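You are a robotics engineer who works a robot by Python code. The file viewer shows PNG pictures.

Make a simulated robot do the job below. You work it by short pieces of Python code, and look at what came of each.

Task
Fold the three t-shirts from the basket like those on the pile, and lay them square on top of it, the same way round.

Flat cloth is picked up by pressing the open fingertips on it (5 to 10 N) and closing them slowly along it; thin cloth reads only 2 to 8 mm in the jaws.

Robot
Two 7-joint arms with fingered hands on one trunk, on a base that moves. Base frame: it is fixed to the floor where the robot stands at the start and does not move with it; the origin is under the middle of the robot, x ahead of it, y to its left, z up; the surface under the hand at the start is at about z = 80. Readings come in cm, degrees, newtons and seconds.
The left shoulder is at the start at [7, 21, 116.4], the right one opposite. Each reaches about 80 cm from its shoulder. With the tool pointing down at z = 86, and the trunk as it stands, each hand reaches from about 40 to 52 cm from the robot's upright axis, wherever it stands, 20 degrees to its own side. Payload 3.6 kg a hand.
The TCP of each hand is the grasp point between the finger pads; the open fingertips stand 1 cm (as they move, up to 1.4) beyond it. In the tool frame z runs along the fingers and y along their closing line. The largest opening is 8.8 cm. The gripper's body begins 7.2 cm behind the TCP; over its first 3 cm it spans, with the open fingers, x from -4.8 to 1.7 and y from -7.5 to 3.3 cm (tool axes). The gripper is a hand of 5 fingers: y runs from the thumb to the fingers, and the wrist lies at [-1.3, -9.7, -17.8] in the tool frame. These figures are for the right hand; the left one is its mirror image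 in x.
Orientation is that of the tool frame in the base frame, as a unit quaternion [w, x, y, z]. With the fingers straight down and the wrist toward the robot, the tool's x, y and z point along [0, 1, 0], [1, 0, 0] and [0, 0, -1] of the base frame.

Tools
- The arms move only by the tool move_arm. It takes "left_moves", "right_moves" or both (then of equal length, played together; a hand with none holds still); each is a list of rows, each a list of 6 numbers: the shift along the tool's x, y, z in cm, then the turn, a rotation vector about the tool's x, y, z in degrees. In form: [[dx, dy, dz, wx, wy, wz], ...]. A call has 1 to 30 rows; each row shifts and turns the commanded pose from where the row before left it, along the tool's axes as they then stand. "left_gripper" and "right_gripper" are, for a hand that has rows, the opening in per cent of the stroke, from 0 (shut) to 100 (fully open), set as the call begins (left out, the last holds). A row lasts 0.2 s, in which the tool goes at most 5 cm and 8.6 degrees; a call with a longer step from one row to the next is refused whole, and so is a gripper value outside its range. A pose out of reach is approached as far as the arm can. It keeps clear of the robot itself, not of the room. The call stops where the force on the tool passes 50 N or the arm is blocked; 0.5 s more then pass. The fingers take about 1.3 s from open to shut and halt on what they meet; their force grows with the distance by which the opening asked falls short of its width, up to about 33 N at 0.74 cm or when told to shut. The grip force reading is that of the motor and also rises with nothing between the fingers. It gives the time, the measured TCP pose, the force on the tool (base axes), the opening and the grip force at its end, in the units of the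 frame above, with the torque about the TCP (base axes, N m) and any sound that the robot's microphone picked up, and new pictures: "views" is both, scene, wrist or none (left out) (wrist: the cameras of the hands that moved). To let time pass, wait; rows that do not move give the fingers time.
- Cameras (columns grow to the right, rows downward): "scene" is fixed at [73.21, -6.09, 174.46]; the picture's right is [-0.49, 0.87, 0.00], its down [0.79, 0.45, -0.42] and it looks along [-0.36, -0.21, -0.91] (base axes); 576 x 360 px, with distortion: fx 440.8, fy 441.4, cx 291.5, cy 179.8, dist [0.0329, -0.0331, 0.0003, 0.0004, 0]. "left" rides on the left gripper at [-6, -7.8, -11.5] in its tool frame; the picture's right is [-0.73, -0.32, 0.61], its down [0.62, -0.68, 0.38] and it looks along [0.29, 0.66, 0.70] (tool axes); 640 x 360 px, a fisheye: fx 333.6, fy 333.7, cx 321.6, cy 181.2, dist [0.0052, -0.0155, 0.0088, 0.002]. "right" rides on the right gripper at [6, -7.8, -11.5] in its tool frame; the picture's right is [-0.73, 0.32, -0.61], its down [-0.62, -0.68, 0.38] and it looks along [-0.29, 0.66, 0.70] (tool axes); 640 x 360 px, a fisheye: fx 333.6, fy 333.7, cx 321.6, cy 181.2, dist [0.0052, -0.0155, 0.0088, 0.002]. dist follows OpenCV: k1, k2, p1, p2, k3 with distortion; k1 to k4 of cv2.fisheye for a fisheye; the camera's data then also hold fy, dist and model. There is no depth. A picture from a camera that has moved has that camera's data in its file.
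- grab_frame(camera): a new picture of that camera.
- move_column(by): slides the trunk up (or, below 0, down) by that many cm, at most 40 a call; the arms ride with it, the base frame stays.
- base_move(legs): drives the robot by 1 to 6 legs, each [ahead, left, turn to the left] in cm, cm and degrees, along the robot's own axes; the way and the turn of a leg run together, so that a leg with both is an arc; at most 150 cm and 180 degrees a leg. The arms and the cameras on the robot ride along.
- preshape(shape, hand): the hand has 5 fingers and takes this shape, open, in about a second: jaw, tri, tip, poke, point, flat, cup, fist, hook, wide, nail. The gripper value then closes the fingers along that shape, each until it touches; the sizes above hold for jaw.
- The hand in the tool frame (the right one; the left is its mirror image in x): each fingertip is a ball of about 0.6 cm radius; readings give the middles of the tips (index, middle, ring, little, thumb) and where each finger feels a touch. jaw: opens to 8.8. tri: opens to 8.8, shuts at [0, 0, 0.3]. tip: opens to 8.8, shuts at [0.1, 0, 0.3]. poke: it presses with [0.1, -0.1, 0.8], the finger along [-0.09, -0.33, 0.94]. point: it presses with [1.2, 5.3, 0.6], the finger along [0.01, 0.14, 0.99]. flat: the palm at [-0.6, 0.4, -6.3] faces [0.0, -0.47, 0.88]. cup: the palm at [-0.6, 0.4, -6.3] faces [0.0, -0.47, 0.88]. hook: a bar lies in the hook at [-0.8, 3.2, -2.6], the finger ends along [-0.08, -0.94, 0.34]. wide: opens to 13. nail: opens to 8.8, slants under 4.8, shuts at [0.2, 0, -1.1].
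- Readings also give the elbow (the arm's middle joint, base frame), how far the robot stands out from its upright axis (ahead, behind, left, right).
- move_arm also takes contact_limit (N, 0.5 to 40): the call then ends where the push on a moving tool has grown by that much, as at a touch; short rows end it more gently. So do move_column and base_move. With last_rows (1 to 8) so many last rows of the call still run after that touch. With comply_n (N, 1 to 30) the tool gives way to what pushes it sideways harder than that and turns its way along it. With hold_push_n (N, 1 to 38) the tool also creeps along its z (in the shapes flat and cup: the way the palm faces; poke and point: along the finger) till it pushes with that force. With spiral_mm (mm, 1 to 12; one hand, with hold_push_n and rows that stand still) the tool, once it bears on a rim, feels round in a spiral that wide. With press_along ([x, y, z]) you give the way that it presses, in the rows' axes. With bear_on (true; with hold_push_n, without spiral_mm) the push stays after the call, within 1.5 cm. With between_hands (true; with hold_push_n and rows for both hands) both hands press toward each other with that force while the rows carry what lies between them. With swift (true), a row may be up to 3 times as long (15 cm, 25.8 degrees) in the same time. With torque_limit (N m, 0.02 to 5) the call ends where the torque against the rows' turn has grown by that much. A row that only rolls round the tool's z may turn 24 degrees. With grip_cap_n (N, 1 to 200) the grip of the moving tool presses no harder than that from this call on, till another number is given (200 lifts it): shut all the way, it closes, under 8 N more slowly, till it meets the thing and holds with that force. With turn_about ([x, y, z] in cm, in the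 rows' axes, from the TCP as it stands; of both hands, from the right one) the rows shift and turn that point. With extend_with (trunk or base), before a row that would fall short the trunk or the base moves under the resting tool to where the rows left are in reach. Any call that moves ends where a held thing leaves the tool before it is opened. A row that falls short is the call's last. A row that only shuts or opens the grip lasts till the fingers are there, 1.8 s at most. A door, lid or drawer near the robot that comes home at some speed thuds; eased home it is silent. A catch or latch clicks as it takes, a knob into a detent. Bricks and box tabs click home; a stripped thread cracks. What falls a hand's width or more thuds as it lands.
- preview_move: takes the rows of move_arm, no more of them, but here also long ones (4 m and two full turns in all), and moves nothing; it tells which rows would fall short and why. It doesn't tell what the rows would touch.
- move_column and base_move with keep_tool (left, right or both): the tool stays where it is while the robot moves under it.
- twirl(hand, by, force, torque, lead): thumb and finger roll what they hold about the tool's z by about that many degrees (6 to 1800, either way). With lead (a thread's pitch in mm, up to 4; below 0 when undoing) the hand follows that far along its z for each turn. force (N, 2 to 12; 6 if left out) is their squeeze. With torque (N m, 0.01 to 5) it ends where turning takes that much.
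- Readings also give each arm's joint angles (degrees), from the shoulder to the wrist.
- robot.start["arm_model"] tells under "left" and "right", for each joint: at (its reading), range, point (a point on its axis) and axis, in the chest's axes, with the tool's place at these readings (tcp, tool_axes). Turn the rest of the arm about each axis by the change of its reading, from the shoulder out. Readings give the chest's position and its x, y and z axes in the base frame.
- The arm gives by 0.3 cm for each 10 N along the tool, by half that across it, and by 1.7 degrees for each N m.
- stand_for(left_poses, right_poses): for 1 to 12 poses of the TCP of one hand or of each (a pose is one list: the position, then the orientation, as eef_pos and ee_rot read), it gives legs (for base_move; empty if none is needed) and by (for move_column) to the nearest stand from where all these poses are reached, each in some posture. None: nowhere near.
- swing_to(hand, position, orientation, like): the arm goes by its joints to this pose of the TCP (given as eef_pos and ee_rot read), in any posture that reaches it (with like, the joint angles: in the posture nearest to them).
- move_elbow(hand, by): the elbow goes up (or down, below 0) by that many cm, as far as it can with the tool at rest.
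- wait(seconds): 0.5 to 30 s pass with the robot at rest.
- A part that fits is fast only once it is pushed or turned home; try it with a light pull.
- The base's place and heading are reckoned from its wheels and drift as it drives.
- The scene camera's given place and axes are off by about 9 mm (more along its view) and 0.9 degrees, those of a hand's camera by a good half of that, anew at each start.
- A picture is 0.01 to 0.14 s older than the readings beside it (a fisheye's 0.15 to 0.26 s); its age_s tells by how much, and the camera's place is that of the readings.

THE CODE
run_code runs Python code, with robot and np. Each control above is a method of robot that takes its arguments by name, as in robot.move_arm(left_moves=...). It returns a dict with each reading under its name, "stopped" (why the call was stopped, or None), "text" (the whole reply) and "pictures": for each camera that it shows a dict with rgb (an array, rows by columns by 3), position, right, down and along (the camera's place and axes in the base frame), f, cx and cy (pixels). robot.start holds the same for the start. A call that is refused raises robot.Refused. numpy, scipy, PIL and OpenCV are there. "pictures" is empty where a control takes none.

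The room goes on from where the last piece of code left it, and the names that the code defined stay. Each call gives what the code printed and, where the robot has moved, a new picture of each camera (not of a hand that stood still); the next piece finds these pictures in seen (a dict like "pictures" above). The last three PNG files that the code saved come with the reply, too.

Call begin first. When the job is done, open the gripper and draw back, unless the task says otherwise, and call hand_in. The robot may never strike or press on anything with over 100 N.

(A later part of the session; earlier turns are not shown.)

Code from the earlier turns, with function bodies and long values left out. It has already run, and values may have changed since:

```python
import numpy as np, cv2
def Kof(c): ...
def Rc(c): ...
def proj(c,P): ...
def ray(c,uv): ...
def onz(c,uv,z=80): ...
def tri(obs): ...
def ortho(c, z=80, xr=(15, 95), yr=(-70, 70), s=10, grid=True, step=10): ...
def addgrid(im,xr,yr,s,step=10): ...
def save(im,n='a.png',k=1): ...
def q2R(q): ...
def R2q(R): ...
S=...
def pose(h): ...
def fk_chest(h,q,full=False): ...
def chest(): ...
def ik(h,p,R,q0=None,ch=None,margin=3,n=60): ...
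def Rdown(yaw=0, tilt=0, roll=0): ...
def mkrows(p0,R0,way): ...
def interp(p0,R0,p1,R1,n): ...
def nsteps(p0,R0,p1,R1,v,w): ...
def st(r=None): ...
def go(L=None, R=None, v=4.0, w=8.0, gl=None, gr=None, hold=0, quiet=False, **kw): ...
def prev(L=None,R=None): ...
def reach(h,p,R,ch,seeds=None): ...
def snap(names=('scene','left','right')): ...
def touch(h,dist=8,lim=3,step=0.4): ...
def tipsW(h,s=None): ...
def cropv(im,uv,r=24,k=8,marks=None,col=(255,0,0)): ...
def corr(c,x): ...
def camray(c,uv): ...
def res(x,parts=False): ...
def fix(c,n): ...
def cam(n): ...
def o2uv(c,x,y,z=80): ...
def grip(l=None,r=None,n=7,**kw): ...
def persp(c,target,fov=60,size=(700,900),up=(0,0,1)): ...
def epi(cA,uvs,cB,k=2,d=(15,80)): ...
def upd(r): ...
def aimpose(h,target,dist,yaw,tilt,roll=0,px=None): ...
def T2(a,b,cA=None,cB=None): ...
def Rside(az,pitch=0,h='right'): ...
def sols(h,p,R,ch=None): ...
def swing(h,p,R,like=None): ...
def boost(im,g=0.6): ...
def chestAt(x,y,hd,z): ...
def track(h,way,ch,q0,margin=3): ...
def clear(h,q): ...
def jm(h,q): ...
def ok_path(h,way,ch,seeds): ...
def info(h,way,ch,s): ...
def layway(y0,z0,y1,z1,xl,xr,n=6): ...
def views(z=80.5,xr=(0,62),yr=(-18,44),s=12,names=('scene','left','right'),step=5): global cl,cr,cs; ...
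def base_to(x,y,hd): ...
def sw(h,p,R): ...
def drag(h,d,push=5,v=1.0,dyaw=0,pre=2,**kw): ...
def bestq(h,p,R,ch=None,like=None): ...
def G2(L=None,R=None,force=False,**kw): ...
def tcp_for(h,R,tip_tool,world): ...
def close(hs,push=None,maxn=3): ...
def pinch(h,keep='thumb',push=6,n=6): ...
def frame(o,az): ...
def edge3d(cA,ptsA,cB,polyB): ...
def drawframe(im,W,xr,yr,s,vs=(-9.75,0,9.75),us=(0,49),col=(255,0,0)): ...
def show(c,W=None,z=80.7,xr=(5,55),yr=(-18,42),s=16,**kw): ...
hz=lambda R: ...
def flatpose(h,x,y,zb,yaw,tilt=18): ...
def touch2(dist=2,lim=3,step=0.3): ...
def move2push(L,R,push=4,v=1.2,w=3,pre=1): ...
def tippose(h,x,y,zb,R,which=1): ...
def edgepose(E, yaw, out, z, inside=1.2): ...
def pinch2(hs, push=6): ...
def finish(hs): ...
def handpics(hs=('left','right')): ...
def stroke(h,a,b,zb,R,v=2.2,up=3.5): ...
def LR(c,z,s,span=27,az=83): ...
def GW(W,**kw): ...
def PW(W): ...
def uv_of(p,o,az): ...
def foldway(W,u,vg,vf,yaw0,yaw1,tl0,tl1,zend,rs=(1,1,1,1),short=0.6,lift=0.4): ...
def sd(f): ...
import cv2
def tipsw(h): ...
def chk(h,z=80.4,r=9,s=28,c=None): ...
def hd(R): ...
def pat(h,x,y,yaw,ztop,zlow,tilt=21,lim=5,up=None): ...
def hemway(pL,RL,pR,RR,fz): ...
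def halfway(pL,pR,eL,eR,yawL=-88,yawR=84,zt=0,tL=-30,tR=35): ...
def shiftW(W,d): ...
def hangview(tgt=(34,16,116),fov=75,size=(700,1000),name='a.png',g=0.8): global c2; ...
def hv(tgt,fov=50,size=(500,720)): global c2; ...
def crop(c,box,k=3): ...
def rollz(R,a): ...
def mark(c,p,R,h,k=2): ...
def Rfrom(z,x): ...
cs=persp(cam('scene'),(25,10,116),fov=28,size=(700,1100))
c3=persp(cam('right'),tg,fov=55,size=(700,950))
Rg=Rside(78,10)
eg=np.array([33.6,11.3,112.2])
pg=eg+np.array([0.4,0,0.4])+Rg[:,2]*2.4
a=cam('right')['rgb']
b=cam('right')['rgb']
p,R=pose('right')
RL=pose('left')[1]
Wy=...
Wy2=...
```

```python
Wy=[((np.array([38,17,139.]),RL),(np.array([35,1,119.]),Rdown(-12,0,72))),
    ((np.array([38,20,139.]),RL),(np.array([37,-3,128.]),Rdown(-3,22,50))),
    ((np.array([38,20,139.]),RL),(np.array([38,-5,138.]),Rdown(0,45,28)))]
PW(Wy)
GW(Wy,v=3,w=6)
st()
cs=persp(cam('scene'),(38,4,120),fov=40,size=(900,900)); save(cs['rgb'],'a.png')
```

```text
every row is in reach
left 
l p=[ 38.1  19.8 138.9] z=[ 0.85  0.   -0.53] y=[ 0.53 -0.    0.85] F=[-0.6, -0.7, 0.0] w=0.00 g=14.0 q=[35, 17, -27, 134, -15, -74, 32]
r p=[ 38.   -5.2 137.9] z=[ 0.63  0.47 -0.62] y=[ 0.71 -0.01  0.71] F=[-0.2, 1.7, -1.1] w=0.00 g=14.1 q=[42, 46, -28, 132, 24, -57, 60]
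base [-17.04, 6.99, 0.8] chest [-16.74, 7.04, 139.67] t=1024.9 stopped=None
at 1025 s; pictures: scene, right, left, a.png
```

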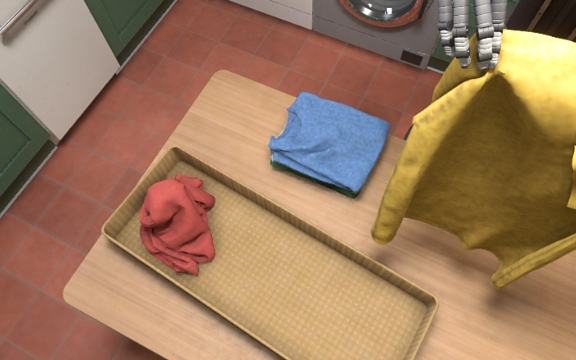

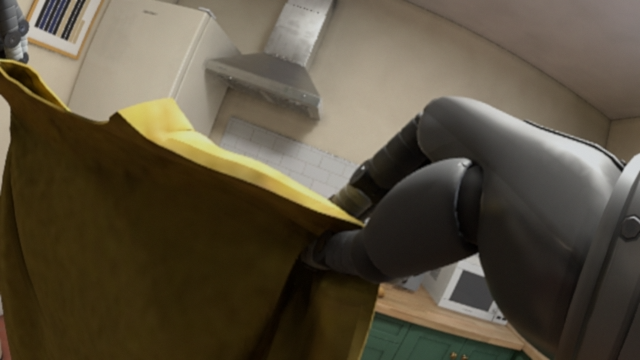

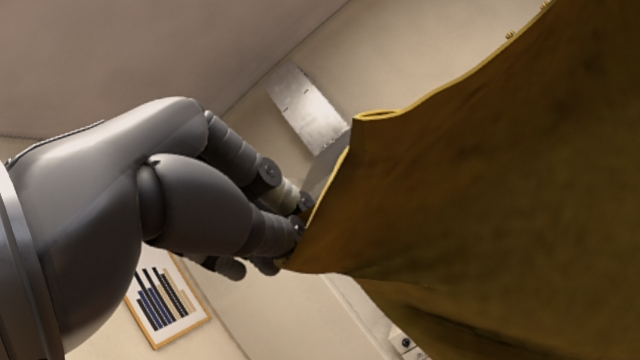

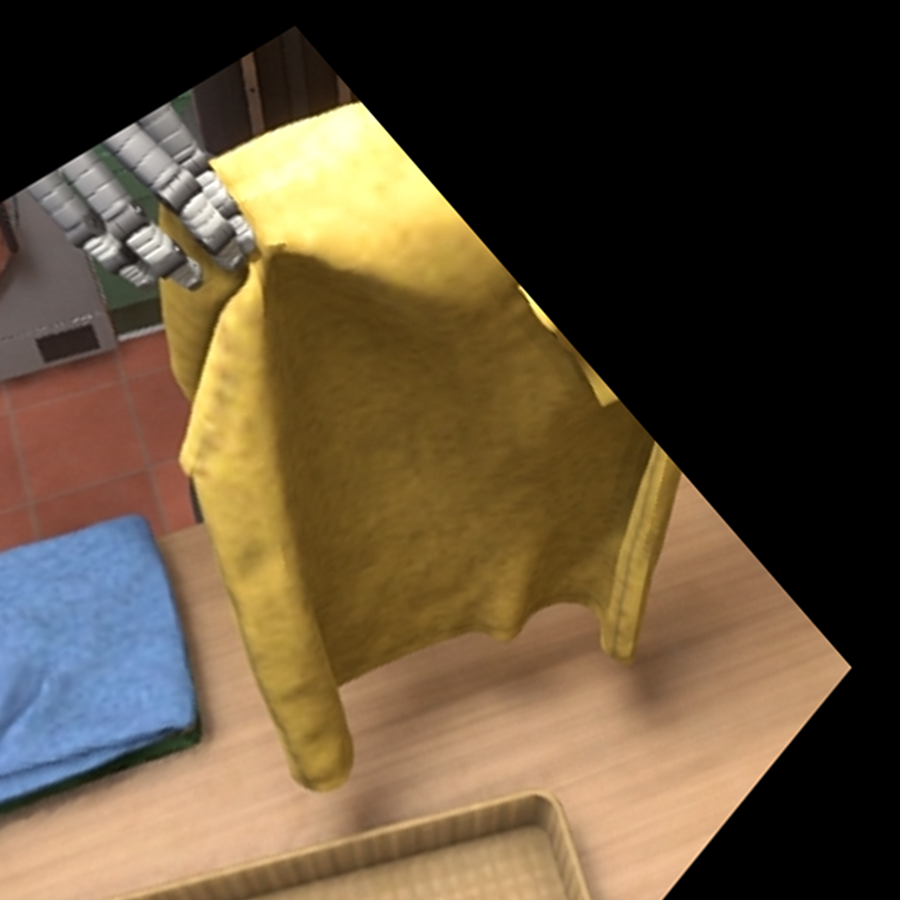

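```python
G2(L=[(np.array([40,14,130.]),RL)],R=[(np.array([37,-4,141.]),Rdown(0,48,15))],v=2,w=5)
grip(l=55,n=6)
pl,Rl=pose('left')
G2(L=[(pl+[0,5,6],Rl),(pl+[-2,16,6],Rdown(-25,50))],v=2.5)
st()
G=pose('right')[0]; tg=(35,-1,116)
p,R=aimpose('left',tg,36,-62,45); print(p,prev(L=[(p,R)]).split('\n')[0])
cs=persp(cam('scene'),(37,-4,120),fov=35,size=(700,900)); save(cs['rgb'],'a.png')
```

```text
l p=[ 38.   30.3 136. ] z=[ 0.69 -0.33 -0.64] y=[ 0.58 -0.27  0.77] F=[0.0, -0.4, 0.4] w=4.87 g=0.0 q=[25, 58, -9, 126, 49, -37, 22]
r p=[ 37.   -3.7 140.9] z=[ 0.72  0.26 -0.65] y=[0.67 0.   0.74] F=[-0.1, -0.9, 0.1] w=0.00 g=13.7 q=[53, 39, -35, 135, 14, -78, 58]
base [-17.04, 6.99, 0.8] chest [-16.73, 7.13, 139.77] t=1033.9 stopped=None
[ 30.18142387  20.47971208 124.49529814] every row is in reach
at 1034 s; pictures: scene, right, left, a.png
```

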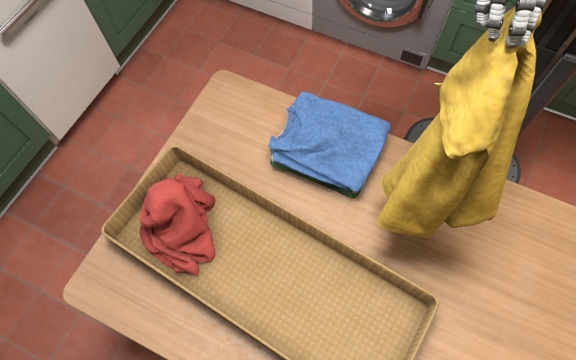

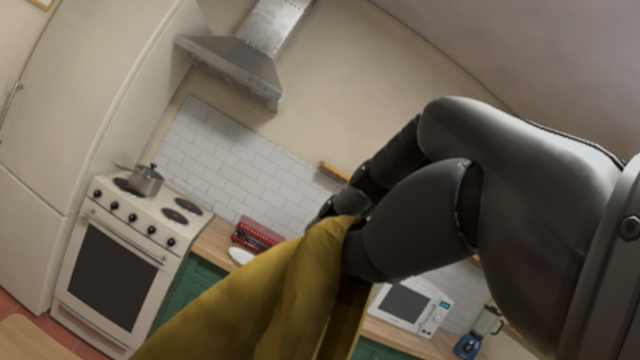

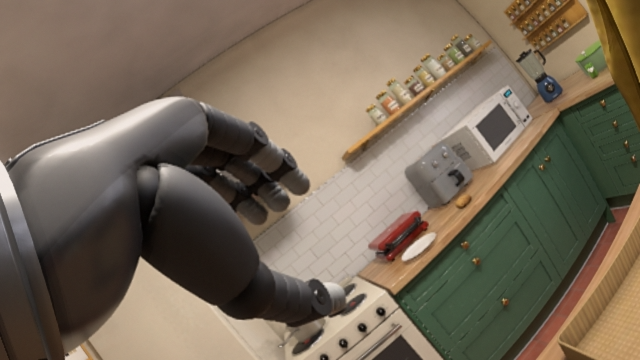

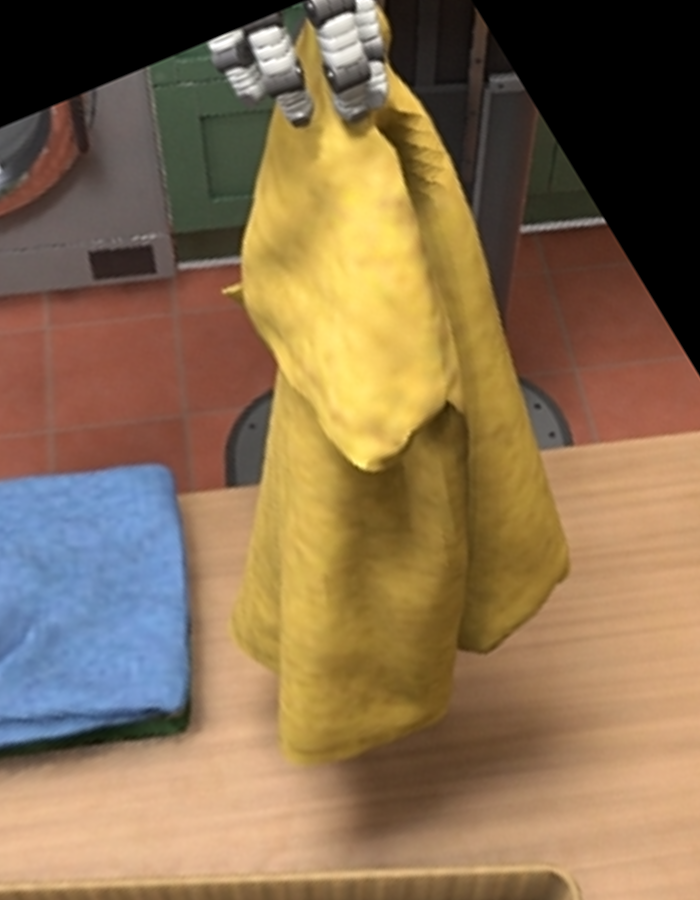

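```python
G2(L=[(np.array([34,36,134.]),Rdown(-10,45))])
base_to(-35,34.5,0)
st()
def rel(dx,dz,R,dy=0):
    p,_=pose('right'); G2(R=[(p+[dx,dy,dz],R)],v=3,w=6)
rel(0,-9,Rdown(0,48,15))
bx,by,bh=S['robot x, y, heading']; base_to(bx+6,by,bh)
upd(robot.move_column(by=-7))
bx,by,bh=S['robot x, y, heading']; base_to(bx+6,by,bh)
upd(robot.move_column(by=-7))
st()
p,R=aimpose('left',(24,20,90),38,-70,25); print(p,prev(L=[(p,R)]).split('\n')[0])
```

```text
l p=[ 16.1  62.2 134.1] z=[ 0.7  -0.12 -0.71] y=[ 0.69 -0.13  0.71] F=[0.5, -0.6, 0.5] w=4.87 g=0.0 q=[7, 59, 8, 136, 35, -50, 35]
r p=[ 18.9  22.5 141. ] z=[ 0.72  0.25 -0.65] y=[ 0.67 -0.    0.74] F=[0.6, -0.3, -0.7] w=0.00 g=14.0 q=[53, 39, -35, 135, 14, -78, 58]
base [-34.91, 33.56, 0.2] chest [-34.55, 33.79, 139.7] t=1040.6 stopped=None
l p=[ 28.   62.3 120. ] z=[ 0.7  -0.12 -0.71] y=[ 0.69 -0.13  0.71] F=[1.5, -0.1, -0.1] w=4.87 g=0.0 q=[7, 59, 8, 136, 35, -50, 35]
r p=[ 30.8  22.6 118.2] z=[ 0.72  0.26 -0.65] y=[0.67 0.   0.74] F=[0.5, -0.7, -0.7] w=0.00 g=13.8 q=[37, 42, -38, 136, 0, -65, 63]
base [-23.58, 33.87, 0.4] chest [-22.77, 33.87, 125.87] t=1049.3 stopped=None
[ 23.06041762  39.50430203 106.43244794] every row is in reach
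at 1050 s; pictures: scene, right, left
```

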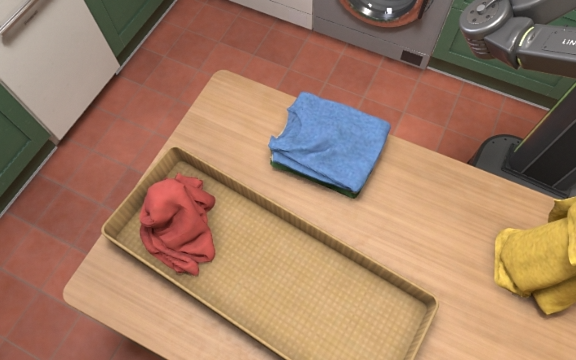

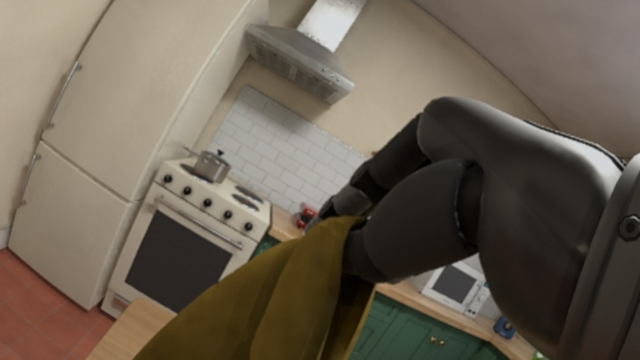

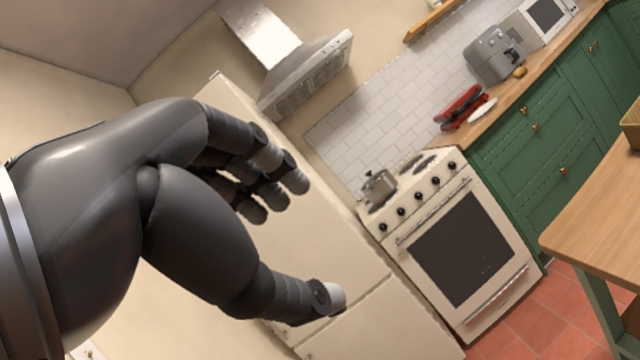

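```python
bx,by,bh=S['robot x, y, heading']; base_to(-18,by,bh)
G2(R=[(np.array([40,22,111.]),Rdown(0,45,10)),(np.array([48,21,99.]),Rdown(0,40,5)),(np.array([54,20,90.]),Rdown(0,35,0))],v=3,w=6)
p,R=aimpose('left',(30,20,82),36,-70,12); print(p,prev(L=[(p,R)]).split('\n')[0])
G2(L=[(p,R)])
st()
cl=cam('left')
save(ortho(cl,81.5,xr=(8,58),yr=(0,42),s=20,step=5),'a.png')
```

```text
right off by 0.7 cm 0.2 deg [53.6 19.6 90.3]
[ 30.97149631  34.37534012 100.68616036] every row is in reach
l p=[ 30.8  34.4 100.7] z=[ 0.07 -0.2  -0.98] y=[ 0.33 -0.92  0.21] F=[-0.2, 0.2, -0.8] w=4.87 g=0.0 q=[45, 32, -51, 108, 68, -62, -14]
r p=[53.6 19.5 90.4] z=[ 0.57  0.   -0.82] y=[ 0.82 -0.    0.57] F=[-1.3, 0.1, 0.8] w=0.00 g=13.4 q=[38, 19, -47, 68, -24, -34, 69]
base [-17.47, 33.78, 0.1] chest [-17.13, 33.93, 125.87] t=1060.6 stopped=None
at 1061 s; pictures: scene, right, left, a.png
```

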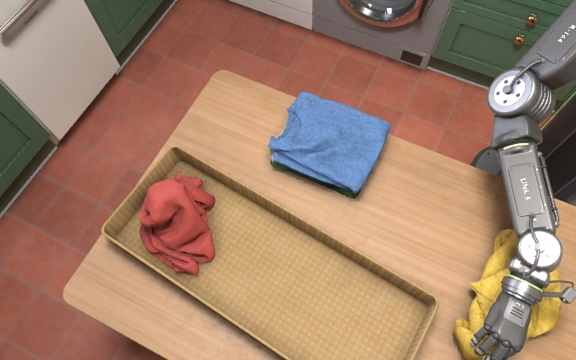

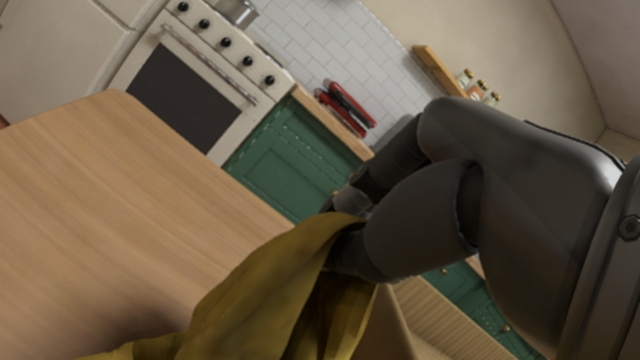

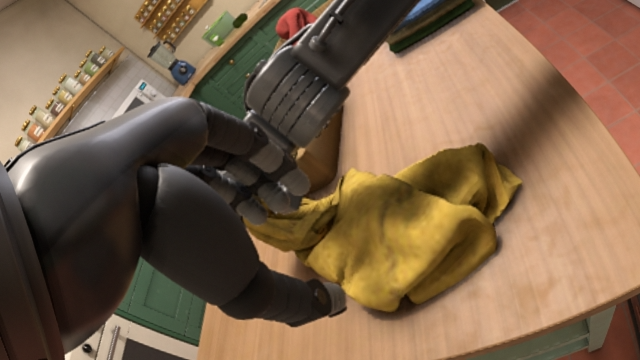

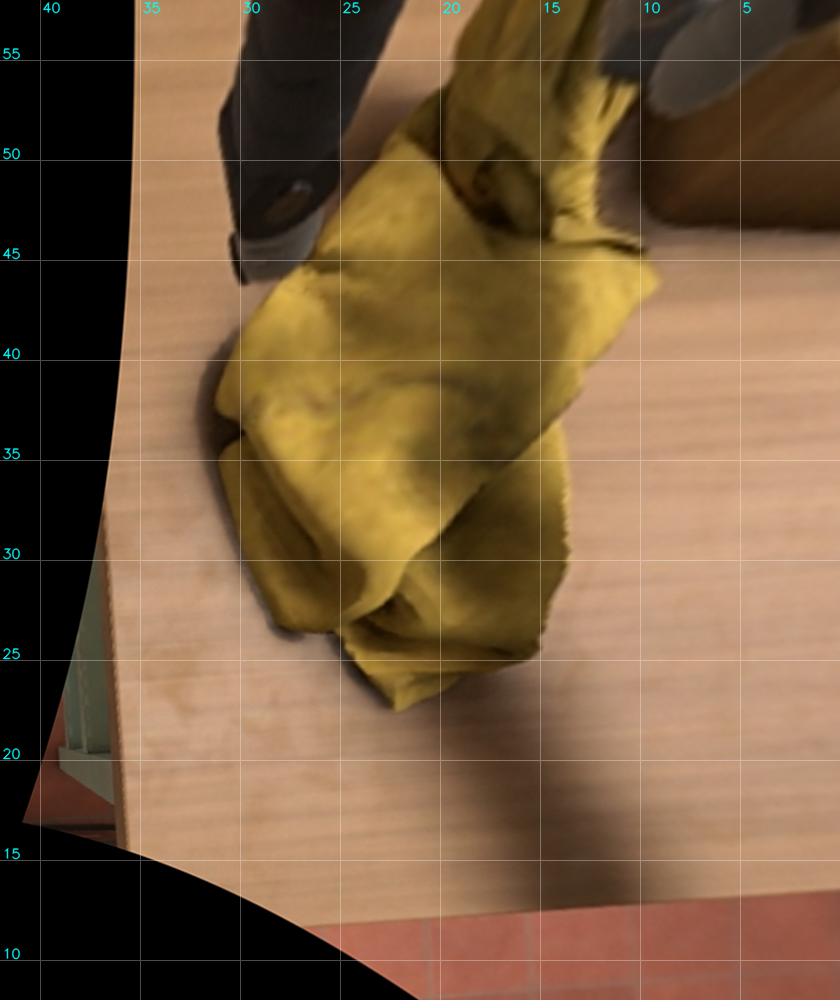

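```python
G2(L=[(np.array([24,44,104.]),Rdown(-60,10))])
upd(robot.base_move(legs=[[1.0,-18.0,14.0]],keep_tool='right')); st()
for R_,p_ in [(Rdown(45,25,-10),(54,24,90)),(Rdown(55,20,-20),(54,26,90)),(Rdown(60,15,-22),(52,27,89))]:
    print(prev(R=[(np.array(p_,float),R_)]).split('\n')[0][:150])
```

```text
l p=[ 23.8  35.8 104. ] z=[ 0.12 -0.12 -0.98] y=[ 0.68 -0.71  0.17] F=[-0.4, 0.0, -0.8] w=4.87 g=0.0 q=[37, 53, -42, 132, 67, -62, 1]
r p=[53.5 19.3 90.2] z=[ 0.57 -0.   -0.82] y=[ 0.82 -0.    0.57] F=[0.1, 0.3, 0.4] w=0.00 g=13.6 q=[31, 15, -45, 77, -35, -54, 75]
base [-14.44, 15.91, 14.1] chest [-13.97, 16.3, 125.94] t=1065.8 stopped=None
every row is in reach
every row is in reach
every row is in reach
at 1066 s; pictures: scene, left
```

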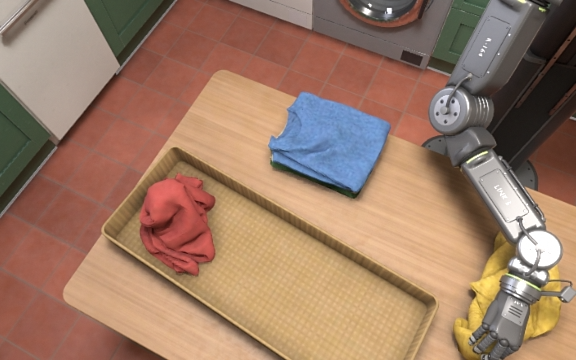

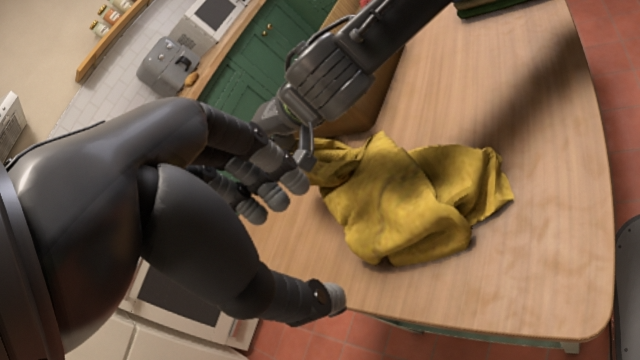

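```python
G2(R=[(np.array([55,24,92.]),Rdown(35,28,-10)),(np.array([57,28,92.]),Rdown(55,22,-20))],v=2,w=6)
cs=cam('scene'); 
p,R=aimpose('left',(34,20,84),28,-60,15); print(p,prev(L=[(p,R)]).split('\n')[0][:200])
G2(L=[(p,R)]); st()
cl=cam('left')
save(np.hstack([ortho(c,83.5,xr=(20,58),yr=(4,38),s=24,step=5) for c in (cs,cl)]),'a.png')
```

```text
[34.8778719  30.47155499 96.16988222] every row is in reach
l p=[34.9 30.5 96.3] z=[ 0.12 -0.23 -0.97] y=[ 0.48 -0.84  0.26] F=[-0.1, -1.3, 0.2] w=4.87 g=0.1 q=[43, 31, -50, 96, 78, -56, -33]
r p=[57.  28.2 92.2] z=[ 0.48  0.09 -0.87] y=[0.53 0.76 0.37] F=[-0.3, 0.3, 0.2] w=0.00 g=13.9 q=[60, 18, -75, 59, 24, -23, 24]
base [-14.45, 15.93, 14.0] chest [-13.97, 16.4, 125.85] t=1070.6 stopped=None
at 1071 s; pictures: scene, right, left, a.png
```

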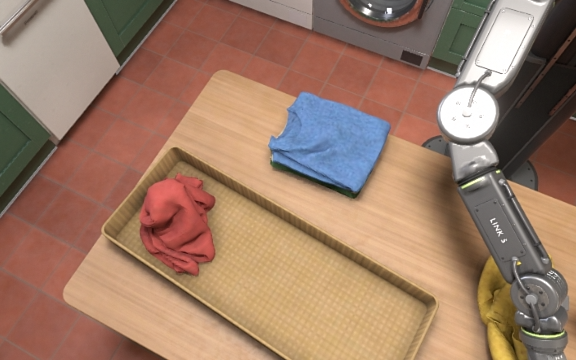

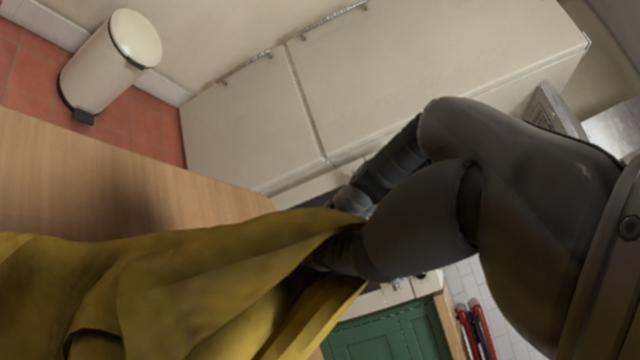

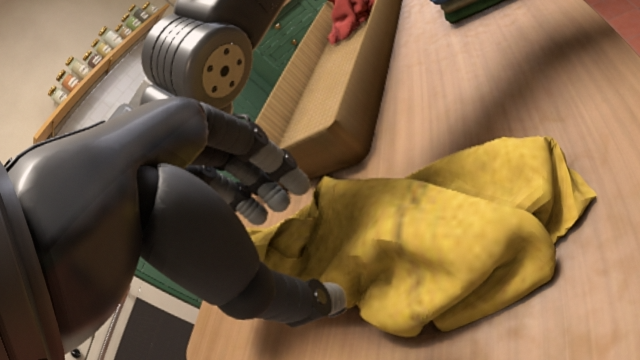

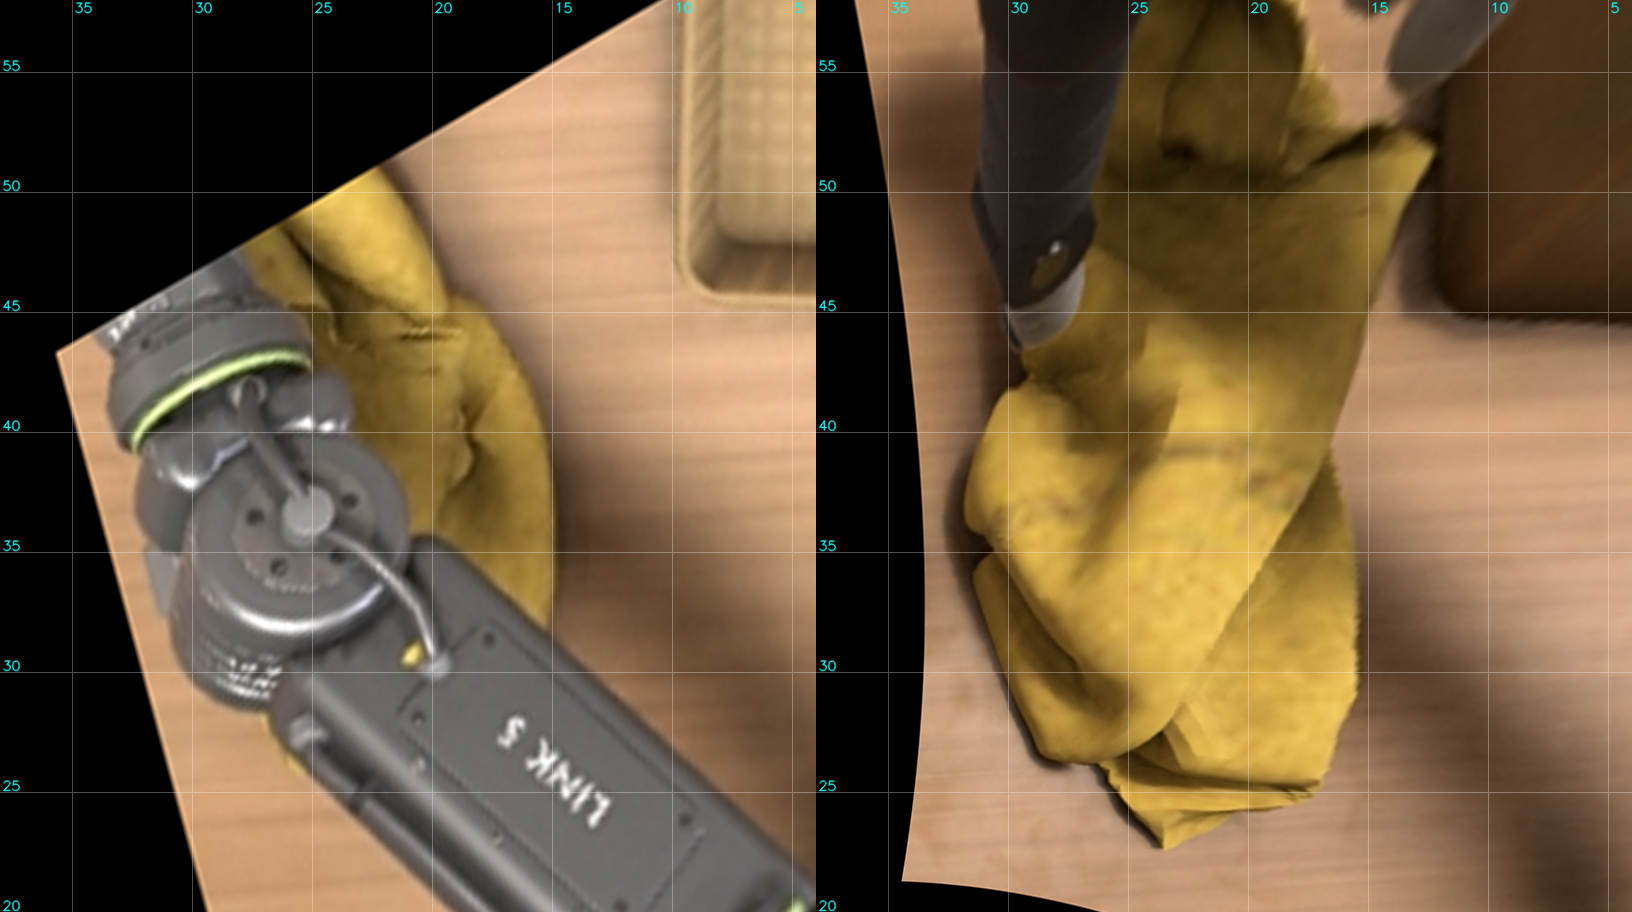

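```python
for R_,p_ in [(Rdown(80,18,-15),(57,26,92)),(Rdown(75,25,-15),(56,26,92)),(Rdown(70,25,-18),(57,27,92))]:
    tx=prev(R=[(np.array(p_,float),R_)]); print(tx.split('\n')[0][:150])
    if tx.startswith('every'): G2(R=[(np.array(p_,float),R_)],v=2,w=5); break
upd(robot.wait(seconds=0.5))
tg=(36,20,86)
c2=persp(cam('left'),tg,fov=70,size=(900,750))
p,R=aimpose('left',tg,24,-98,32); print(p,prev(L=[(p,R)]).split('\n')[0][:200])
G2(L=[(p,R)]); st()
c3=persp(cam('left'),tg,fov=70,size=(900,750))
save(boost(c2['rgb'],0.8),'a.png'); save(boost(c3['rgb'],0.8),'b.png'); print(c2['position'],c3['position']); G=pose('right')[0]
```

```text
every row is in reach
[43.17940085 27.40270943 93.14618306] left hand would fall short: row 1 (row 1: joint 6 at its end (1 is at the shoulder); short by 1.9 cm and 8.0 degrees; no clear posture reaches the last pose from here; it does with the base 10.0 cm ah
Traceback (most recent call last):
  File "code227", line 8, in <module>
    G2(L=[(p,R)]); st()
    ~~^^^^^^^^^^^
  File "code50", line 25, in G2
    if not tx.startswith('every') and not force: raise RuntimeError('\n'.join(l for l in tx.split('\n') if 'fingertips' not in l))
                                                 ^^^^^^^^^^^^^^^^^^^^^^^^^^^^^^^^^^^^^^^^^^^^^^^^^^^^^^^^^^^^^^^^^^^^^^^^^^^^^^^^^
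RuntimeError: left hand would fall short: row 1 (row 1: joint 6 at its end (1 is at the shoulder); short by 1.9 cm and 8.0 degrees; no clear posture reaches the last pose from here; it does with the base 10.0 cm ahead and 0.0 to the left; it does with the tool turned by [18.0, -21.0, 11.0] degrees about the base axes; with extend_with the robot looks for a place from which the rows are in reach)
at 1073 s; pictures: scene, right
```

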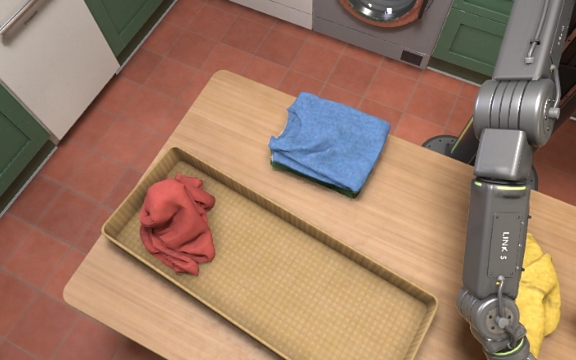

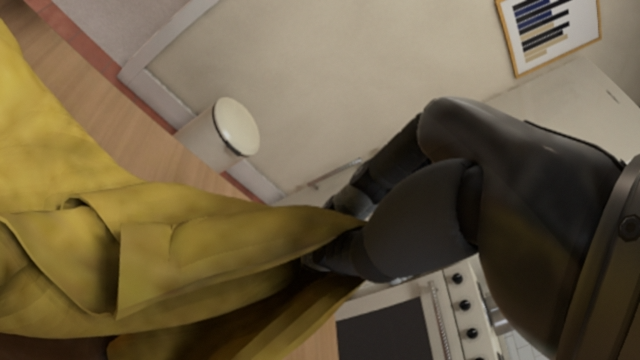

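```python
st()
for R_ in (Rdown(-90,5),Rdown(-85,15),Rdown(-80,15),Rdown(-75,10)):
    print(prev(L=[(np.array([36,22,95.]),R_),(np.array([36.5,19.5,86.]),R_)]).split('\n')[0][:160])
p,R=aimpose('left',tg,22,-85,12); print(p,prev(L=[(p,R)]).split('\n')[0][:200])
save(boost(c2['rgb'],0.8),'a.png'); print(c2['position'],S['right_elbow'])
```

```text
l p=[34.9 30.5 96.3] z=[ 0.12 -0.22 -0.97] y=[ 0.48 -0.84  0.25] F=[-0.3, 0.3, 0.4] w=4.87 g=0.0 q=[43, 31, -50, 96, 78, -56, -33]
r p=[56.9 25.8 91.8] z=[ 0.31  0.25 -0.92] y=[0.16 0.94 0.31] F=[-0.4, -1.0, 0.4] w=0.00 g=14.3 q=[84, 8, -147, 35, 42, 32, 59]
base [-14.45, 15.93, 14.0] chest [-13.83, 16.32, 125.93] t=1073.2 stopped=None
every row is in reach
every row is in reach
every row is in reach
every row is in reach
[41.74160687 24.60248883 94.04386242] every row is in reach
[ 24.10983785  36.50983054 104.51563755] [27.29, 1.91, 120.8]
at 1073 s; pictures: scene, a.png
```

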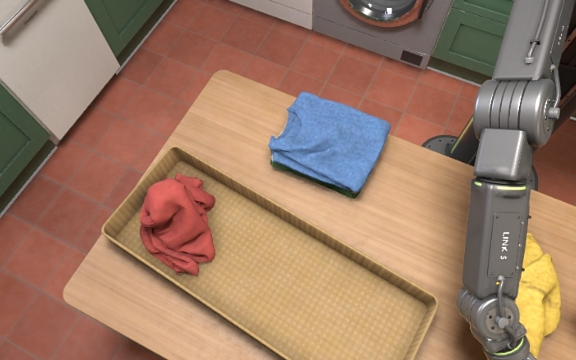

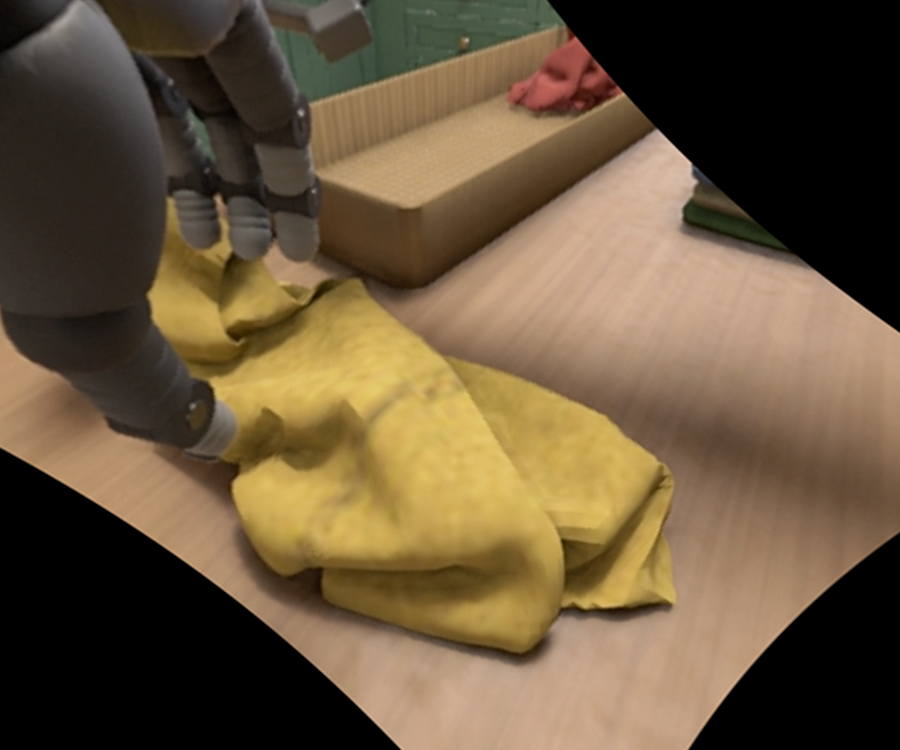

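```python
p,R=aimpose('left',(35,19,86),23,-85,0); print(p,prev(L=[(p,R)]).split('\n')[0][:200])
G2(L=[(p,R)]); st()
c3=persp(cam('left'),tg,fov=70,size=(900,750),up=(0.5,-1,0.5))
save(boost(c3['rgb'],0.8),'b.png'); print(c3['position'])
cr=persp(cam('right'),(40,19,86),fov=70,size=(900,600)); save(boost(cr['rgb'],0.8),'c.png')
```

```text
[40.8328294  22.32105251 95.59588282] every row is in reach
l p=[40.8 22.4 95.5] z=[ 0.01 -0.01 -1.  ] y=[ 0.09 -1.    0.01] F=[1.0, 0.4, 0.6] w=4.87 g=0.0 q=[64, 6, -66, 58, 88, -70, -58]
r p=[57.  25.8 91.8] z=[ 0.31  0.25 -0.92] y=[0.16 0.94 0.31] F=[0.0, 0.3, -0.3] w=0.00 g=13.5 q=[84, 8, -147, 35, 42, 32, 58]
base [-14.45, 15.93, 14.0] chest [-13.85, 16.35, 126.06] t=1074.5 stopped=None
[ 33.53311985  29.97188316 106.06626058]
at 1075 s; pictures: scene, left, b.png, c.png
```

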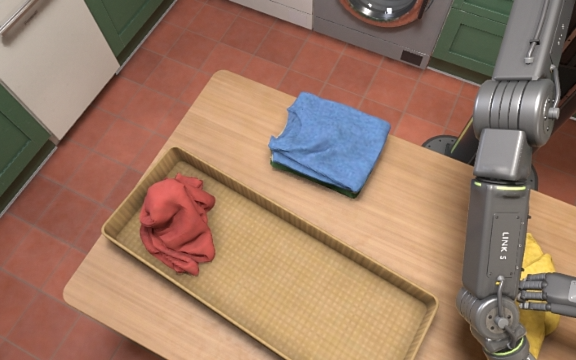

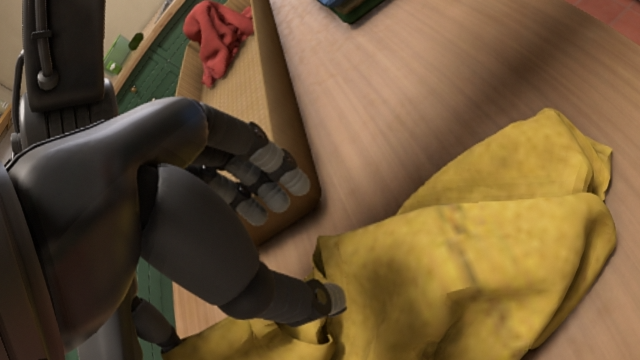

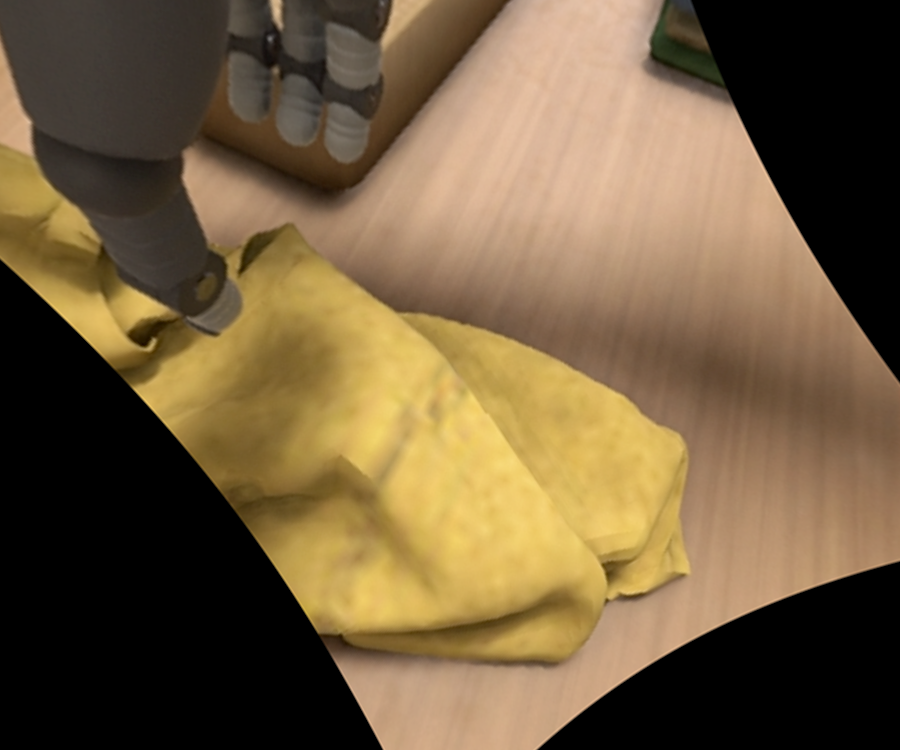

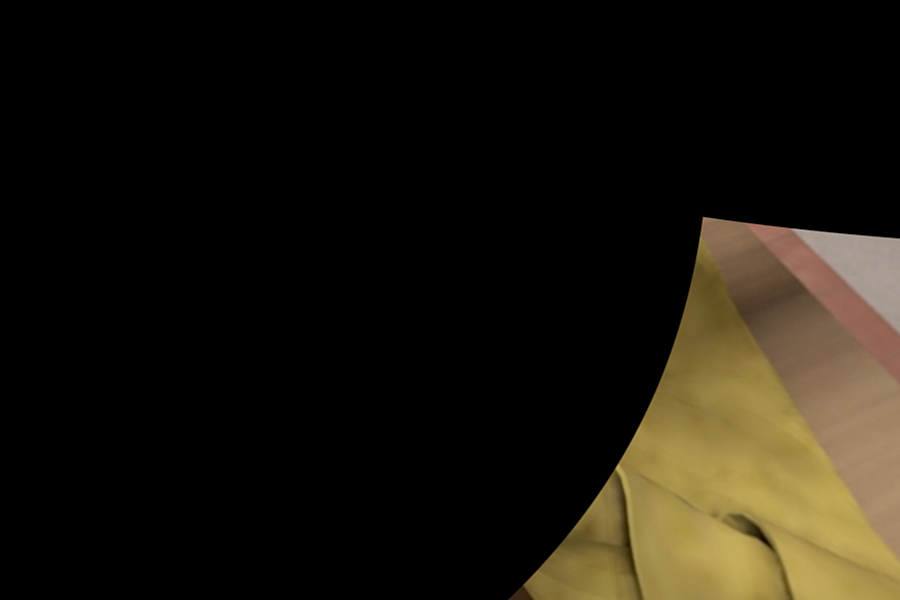

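```python
print('tip'); T2((358,279),(292,224))
print('shoulder'); T2((450,375),(452,377)); T2((375,410),(388,465)); T2((345,402),(340,457))
print(np.round(edge3d(c3,[(330,262),(370,292),(410,328),(445,365),(480,412),(520,462),(570,527)],c2,[(358,279),(380,303),(410,330),(442,357),(470,395),(500,443),(535,495),(558,535)]),1))
print('lower'); T2((667,468),(683,440))
save(ortho(cam('scene'),86,xr=(25,55),yr=(8,34),s=28,step=2),'a.png')
```

```text
tip
[45.9 16.2 86.2] d=58.9 [array([ 0.1, -0. ]), array([-0.2,  0.1])]
shoulder
[35.9 20.2 86.2] d=59.7 [array([ 0.3, -0.1]), array([-0.3,  0.2])]
[36.4 25.1 87.5] d=60.7 [array([ 1.4, -0.5]), array([-1.6,  0.9])]
[38.  25.4 87.2] d=61.1 [array([-0.7,  0.2]), array([ 0.8, -0.4])]
[[43.2 17.3 86.2]
 [41.2 17.4 85.3]
 [38.5 18.7 86. ]
 [36.2 20.3 87.2]
 [34.1 22.  88.3]
 [32.1 23.  87.8]
 [29.6 24.2 87.4]]
lower
[25.  16.7 83.1] d=62.5 [array([ 0., -0.]), array([-0.,  0.])]
at 1075 s; pictures: a.png
```

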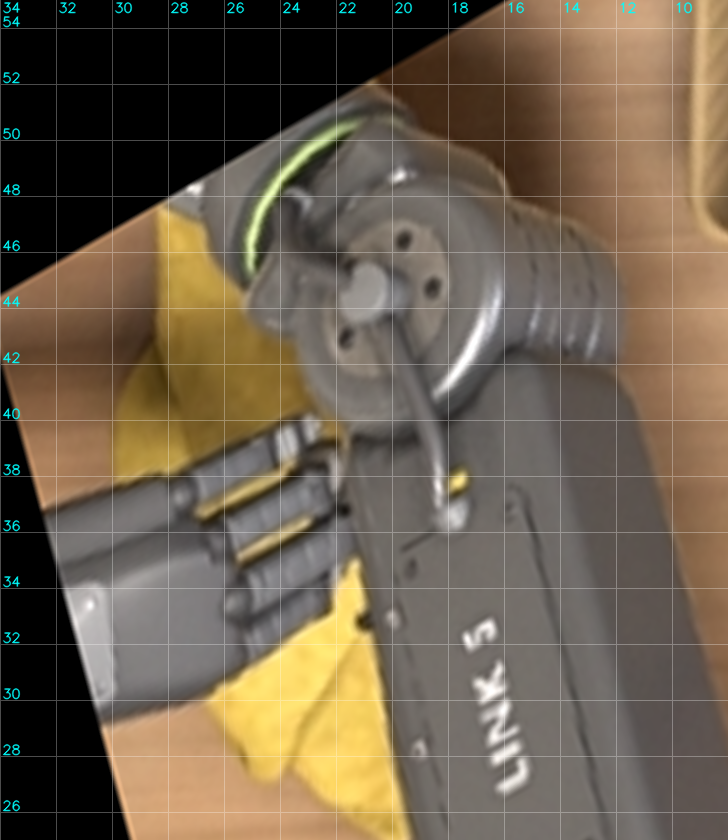

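```python
Rg=Rdown(-104,-35); pg=np.array([37.6,21.1,86.1]); pre=pg-Rg[:,2]*7
print(prev(L=[(pre+[0,2,3],Rg),(pre,Rg),(pg,Rg)]).split('fingertips')[0])
G2(L=[(pre+[0,2,3],Rg),(pre,Rg)],gl=54,v=3)
c4=cam('left'); im=mark(c4,pg,Rg,'left')
for P in (np.array([35.9,20.2,86.2]),np.array([45.9,16.2,86.2])):
    u=np.ravel(proj(c4,P))*2; cv2.drawMarker(im,(int(u[0]),int(u[1])),(0,255,0),cv2.MARKER_CROSS,14,2)
save(im,'a.png'); st()
```

```text
every row is in reach
left 
l p=[36.8 17.  91.8] z=[ 0.14  0.56 -0.82] y=[-0.2  -0.79 -0.58] F=[-0.1, 0.1, -0.3] w=4.87 g=0.1 q=[76, -14, -97, 49, 83, -77, -53]
r p=[57.  25.7 91.8] z=[ 0.31  0.25 -0.92] y=[0.16 0.94 0.31] F=[-0.2, 0.3, 0.1] w=0.00 g=14.0 q=[85, 9, -147, 36, 42, 32, 58]
base [-14.45, 15.93, 14.0] chest [-13.83, 16.25, 125.79] t=1077.1 stopped=None
at 1077 s; pictures: scene, left, a.png
```

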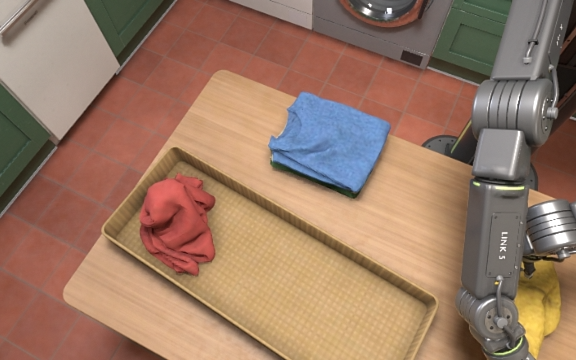

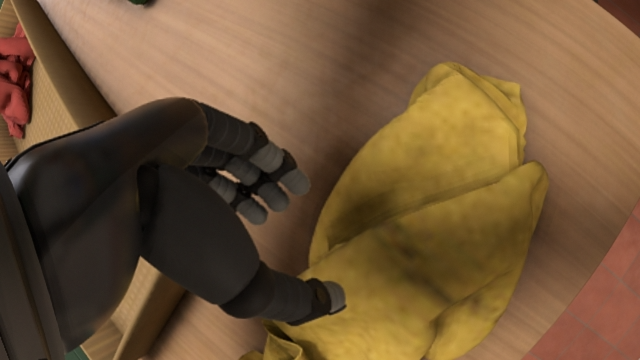

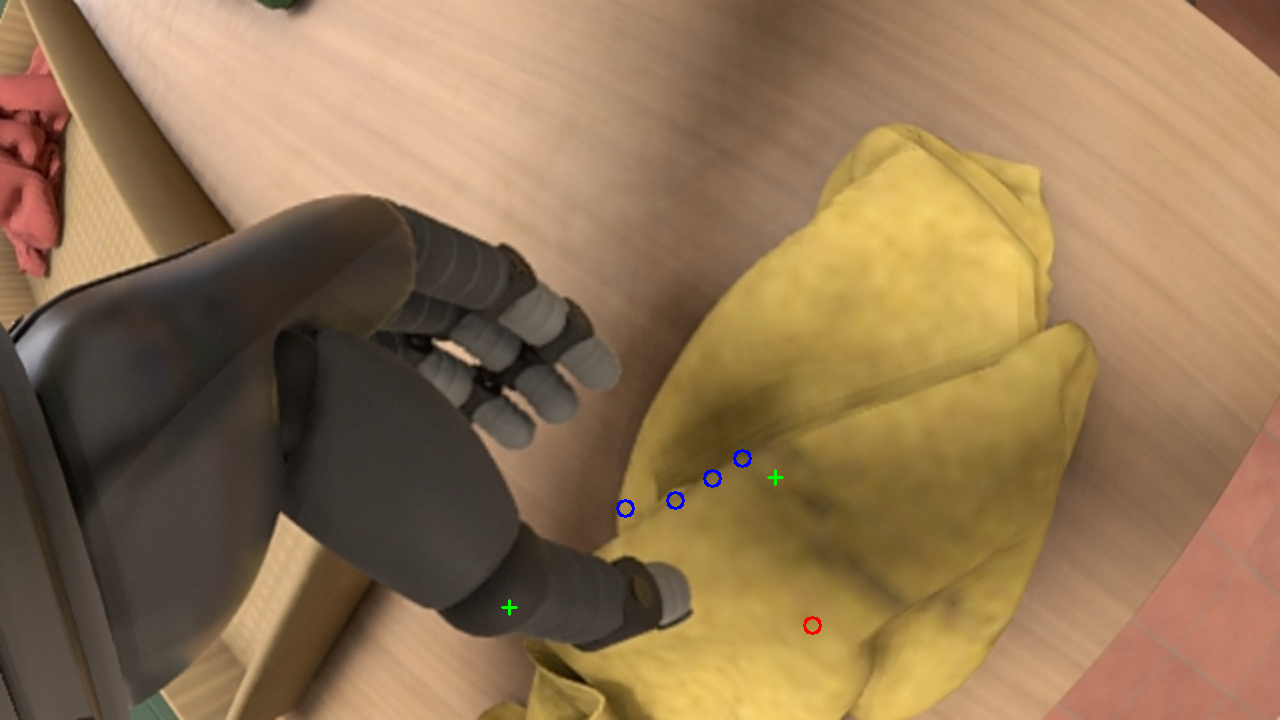

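```python
pg=np.array([37.5,20.4,86.2])
G2(L=[(pg-Rg[:,2]*3+[0,-0.4,0],Rg),(pg,Rg)],v=1.5)
st()
save(boost(cam('left')['rgb'],0.8),'a.png',2)
```

```text
l p=[37.4 20.6 86.4] z=[ 0.14  0.56 -0.82] y=[-0.2  -0.79 -0.58] F=[-0.6, -1.0, -0.2] w=4.87 g=0.1 q=[70, -12, -99, 44, 80, -72, -59]
r p=[57.  25.8 91.8] z=[ 0.31  0.25 -0.92] y=[0.16 0.94 0.31] F=[0.5, 0.0, -1.3] w=0.00 g=14.2 q=[85, 9, -147, 36, 42, 31, 58]
base [-14.45, 15.93, 14.0] chest [-13.83, 16.27, 125.79] t=1078.7 stopped=None
at 1079 s; pictures: scene, left, a.png
```

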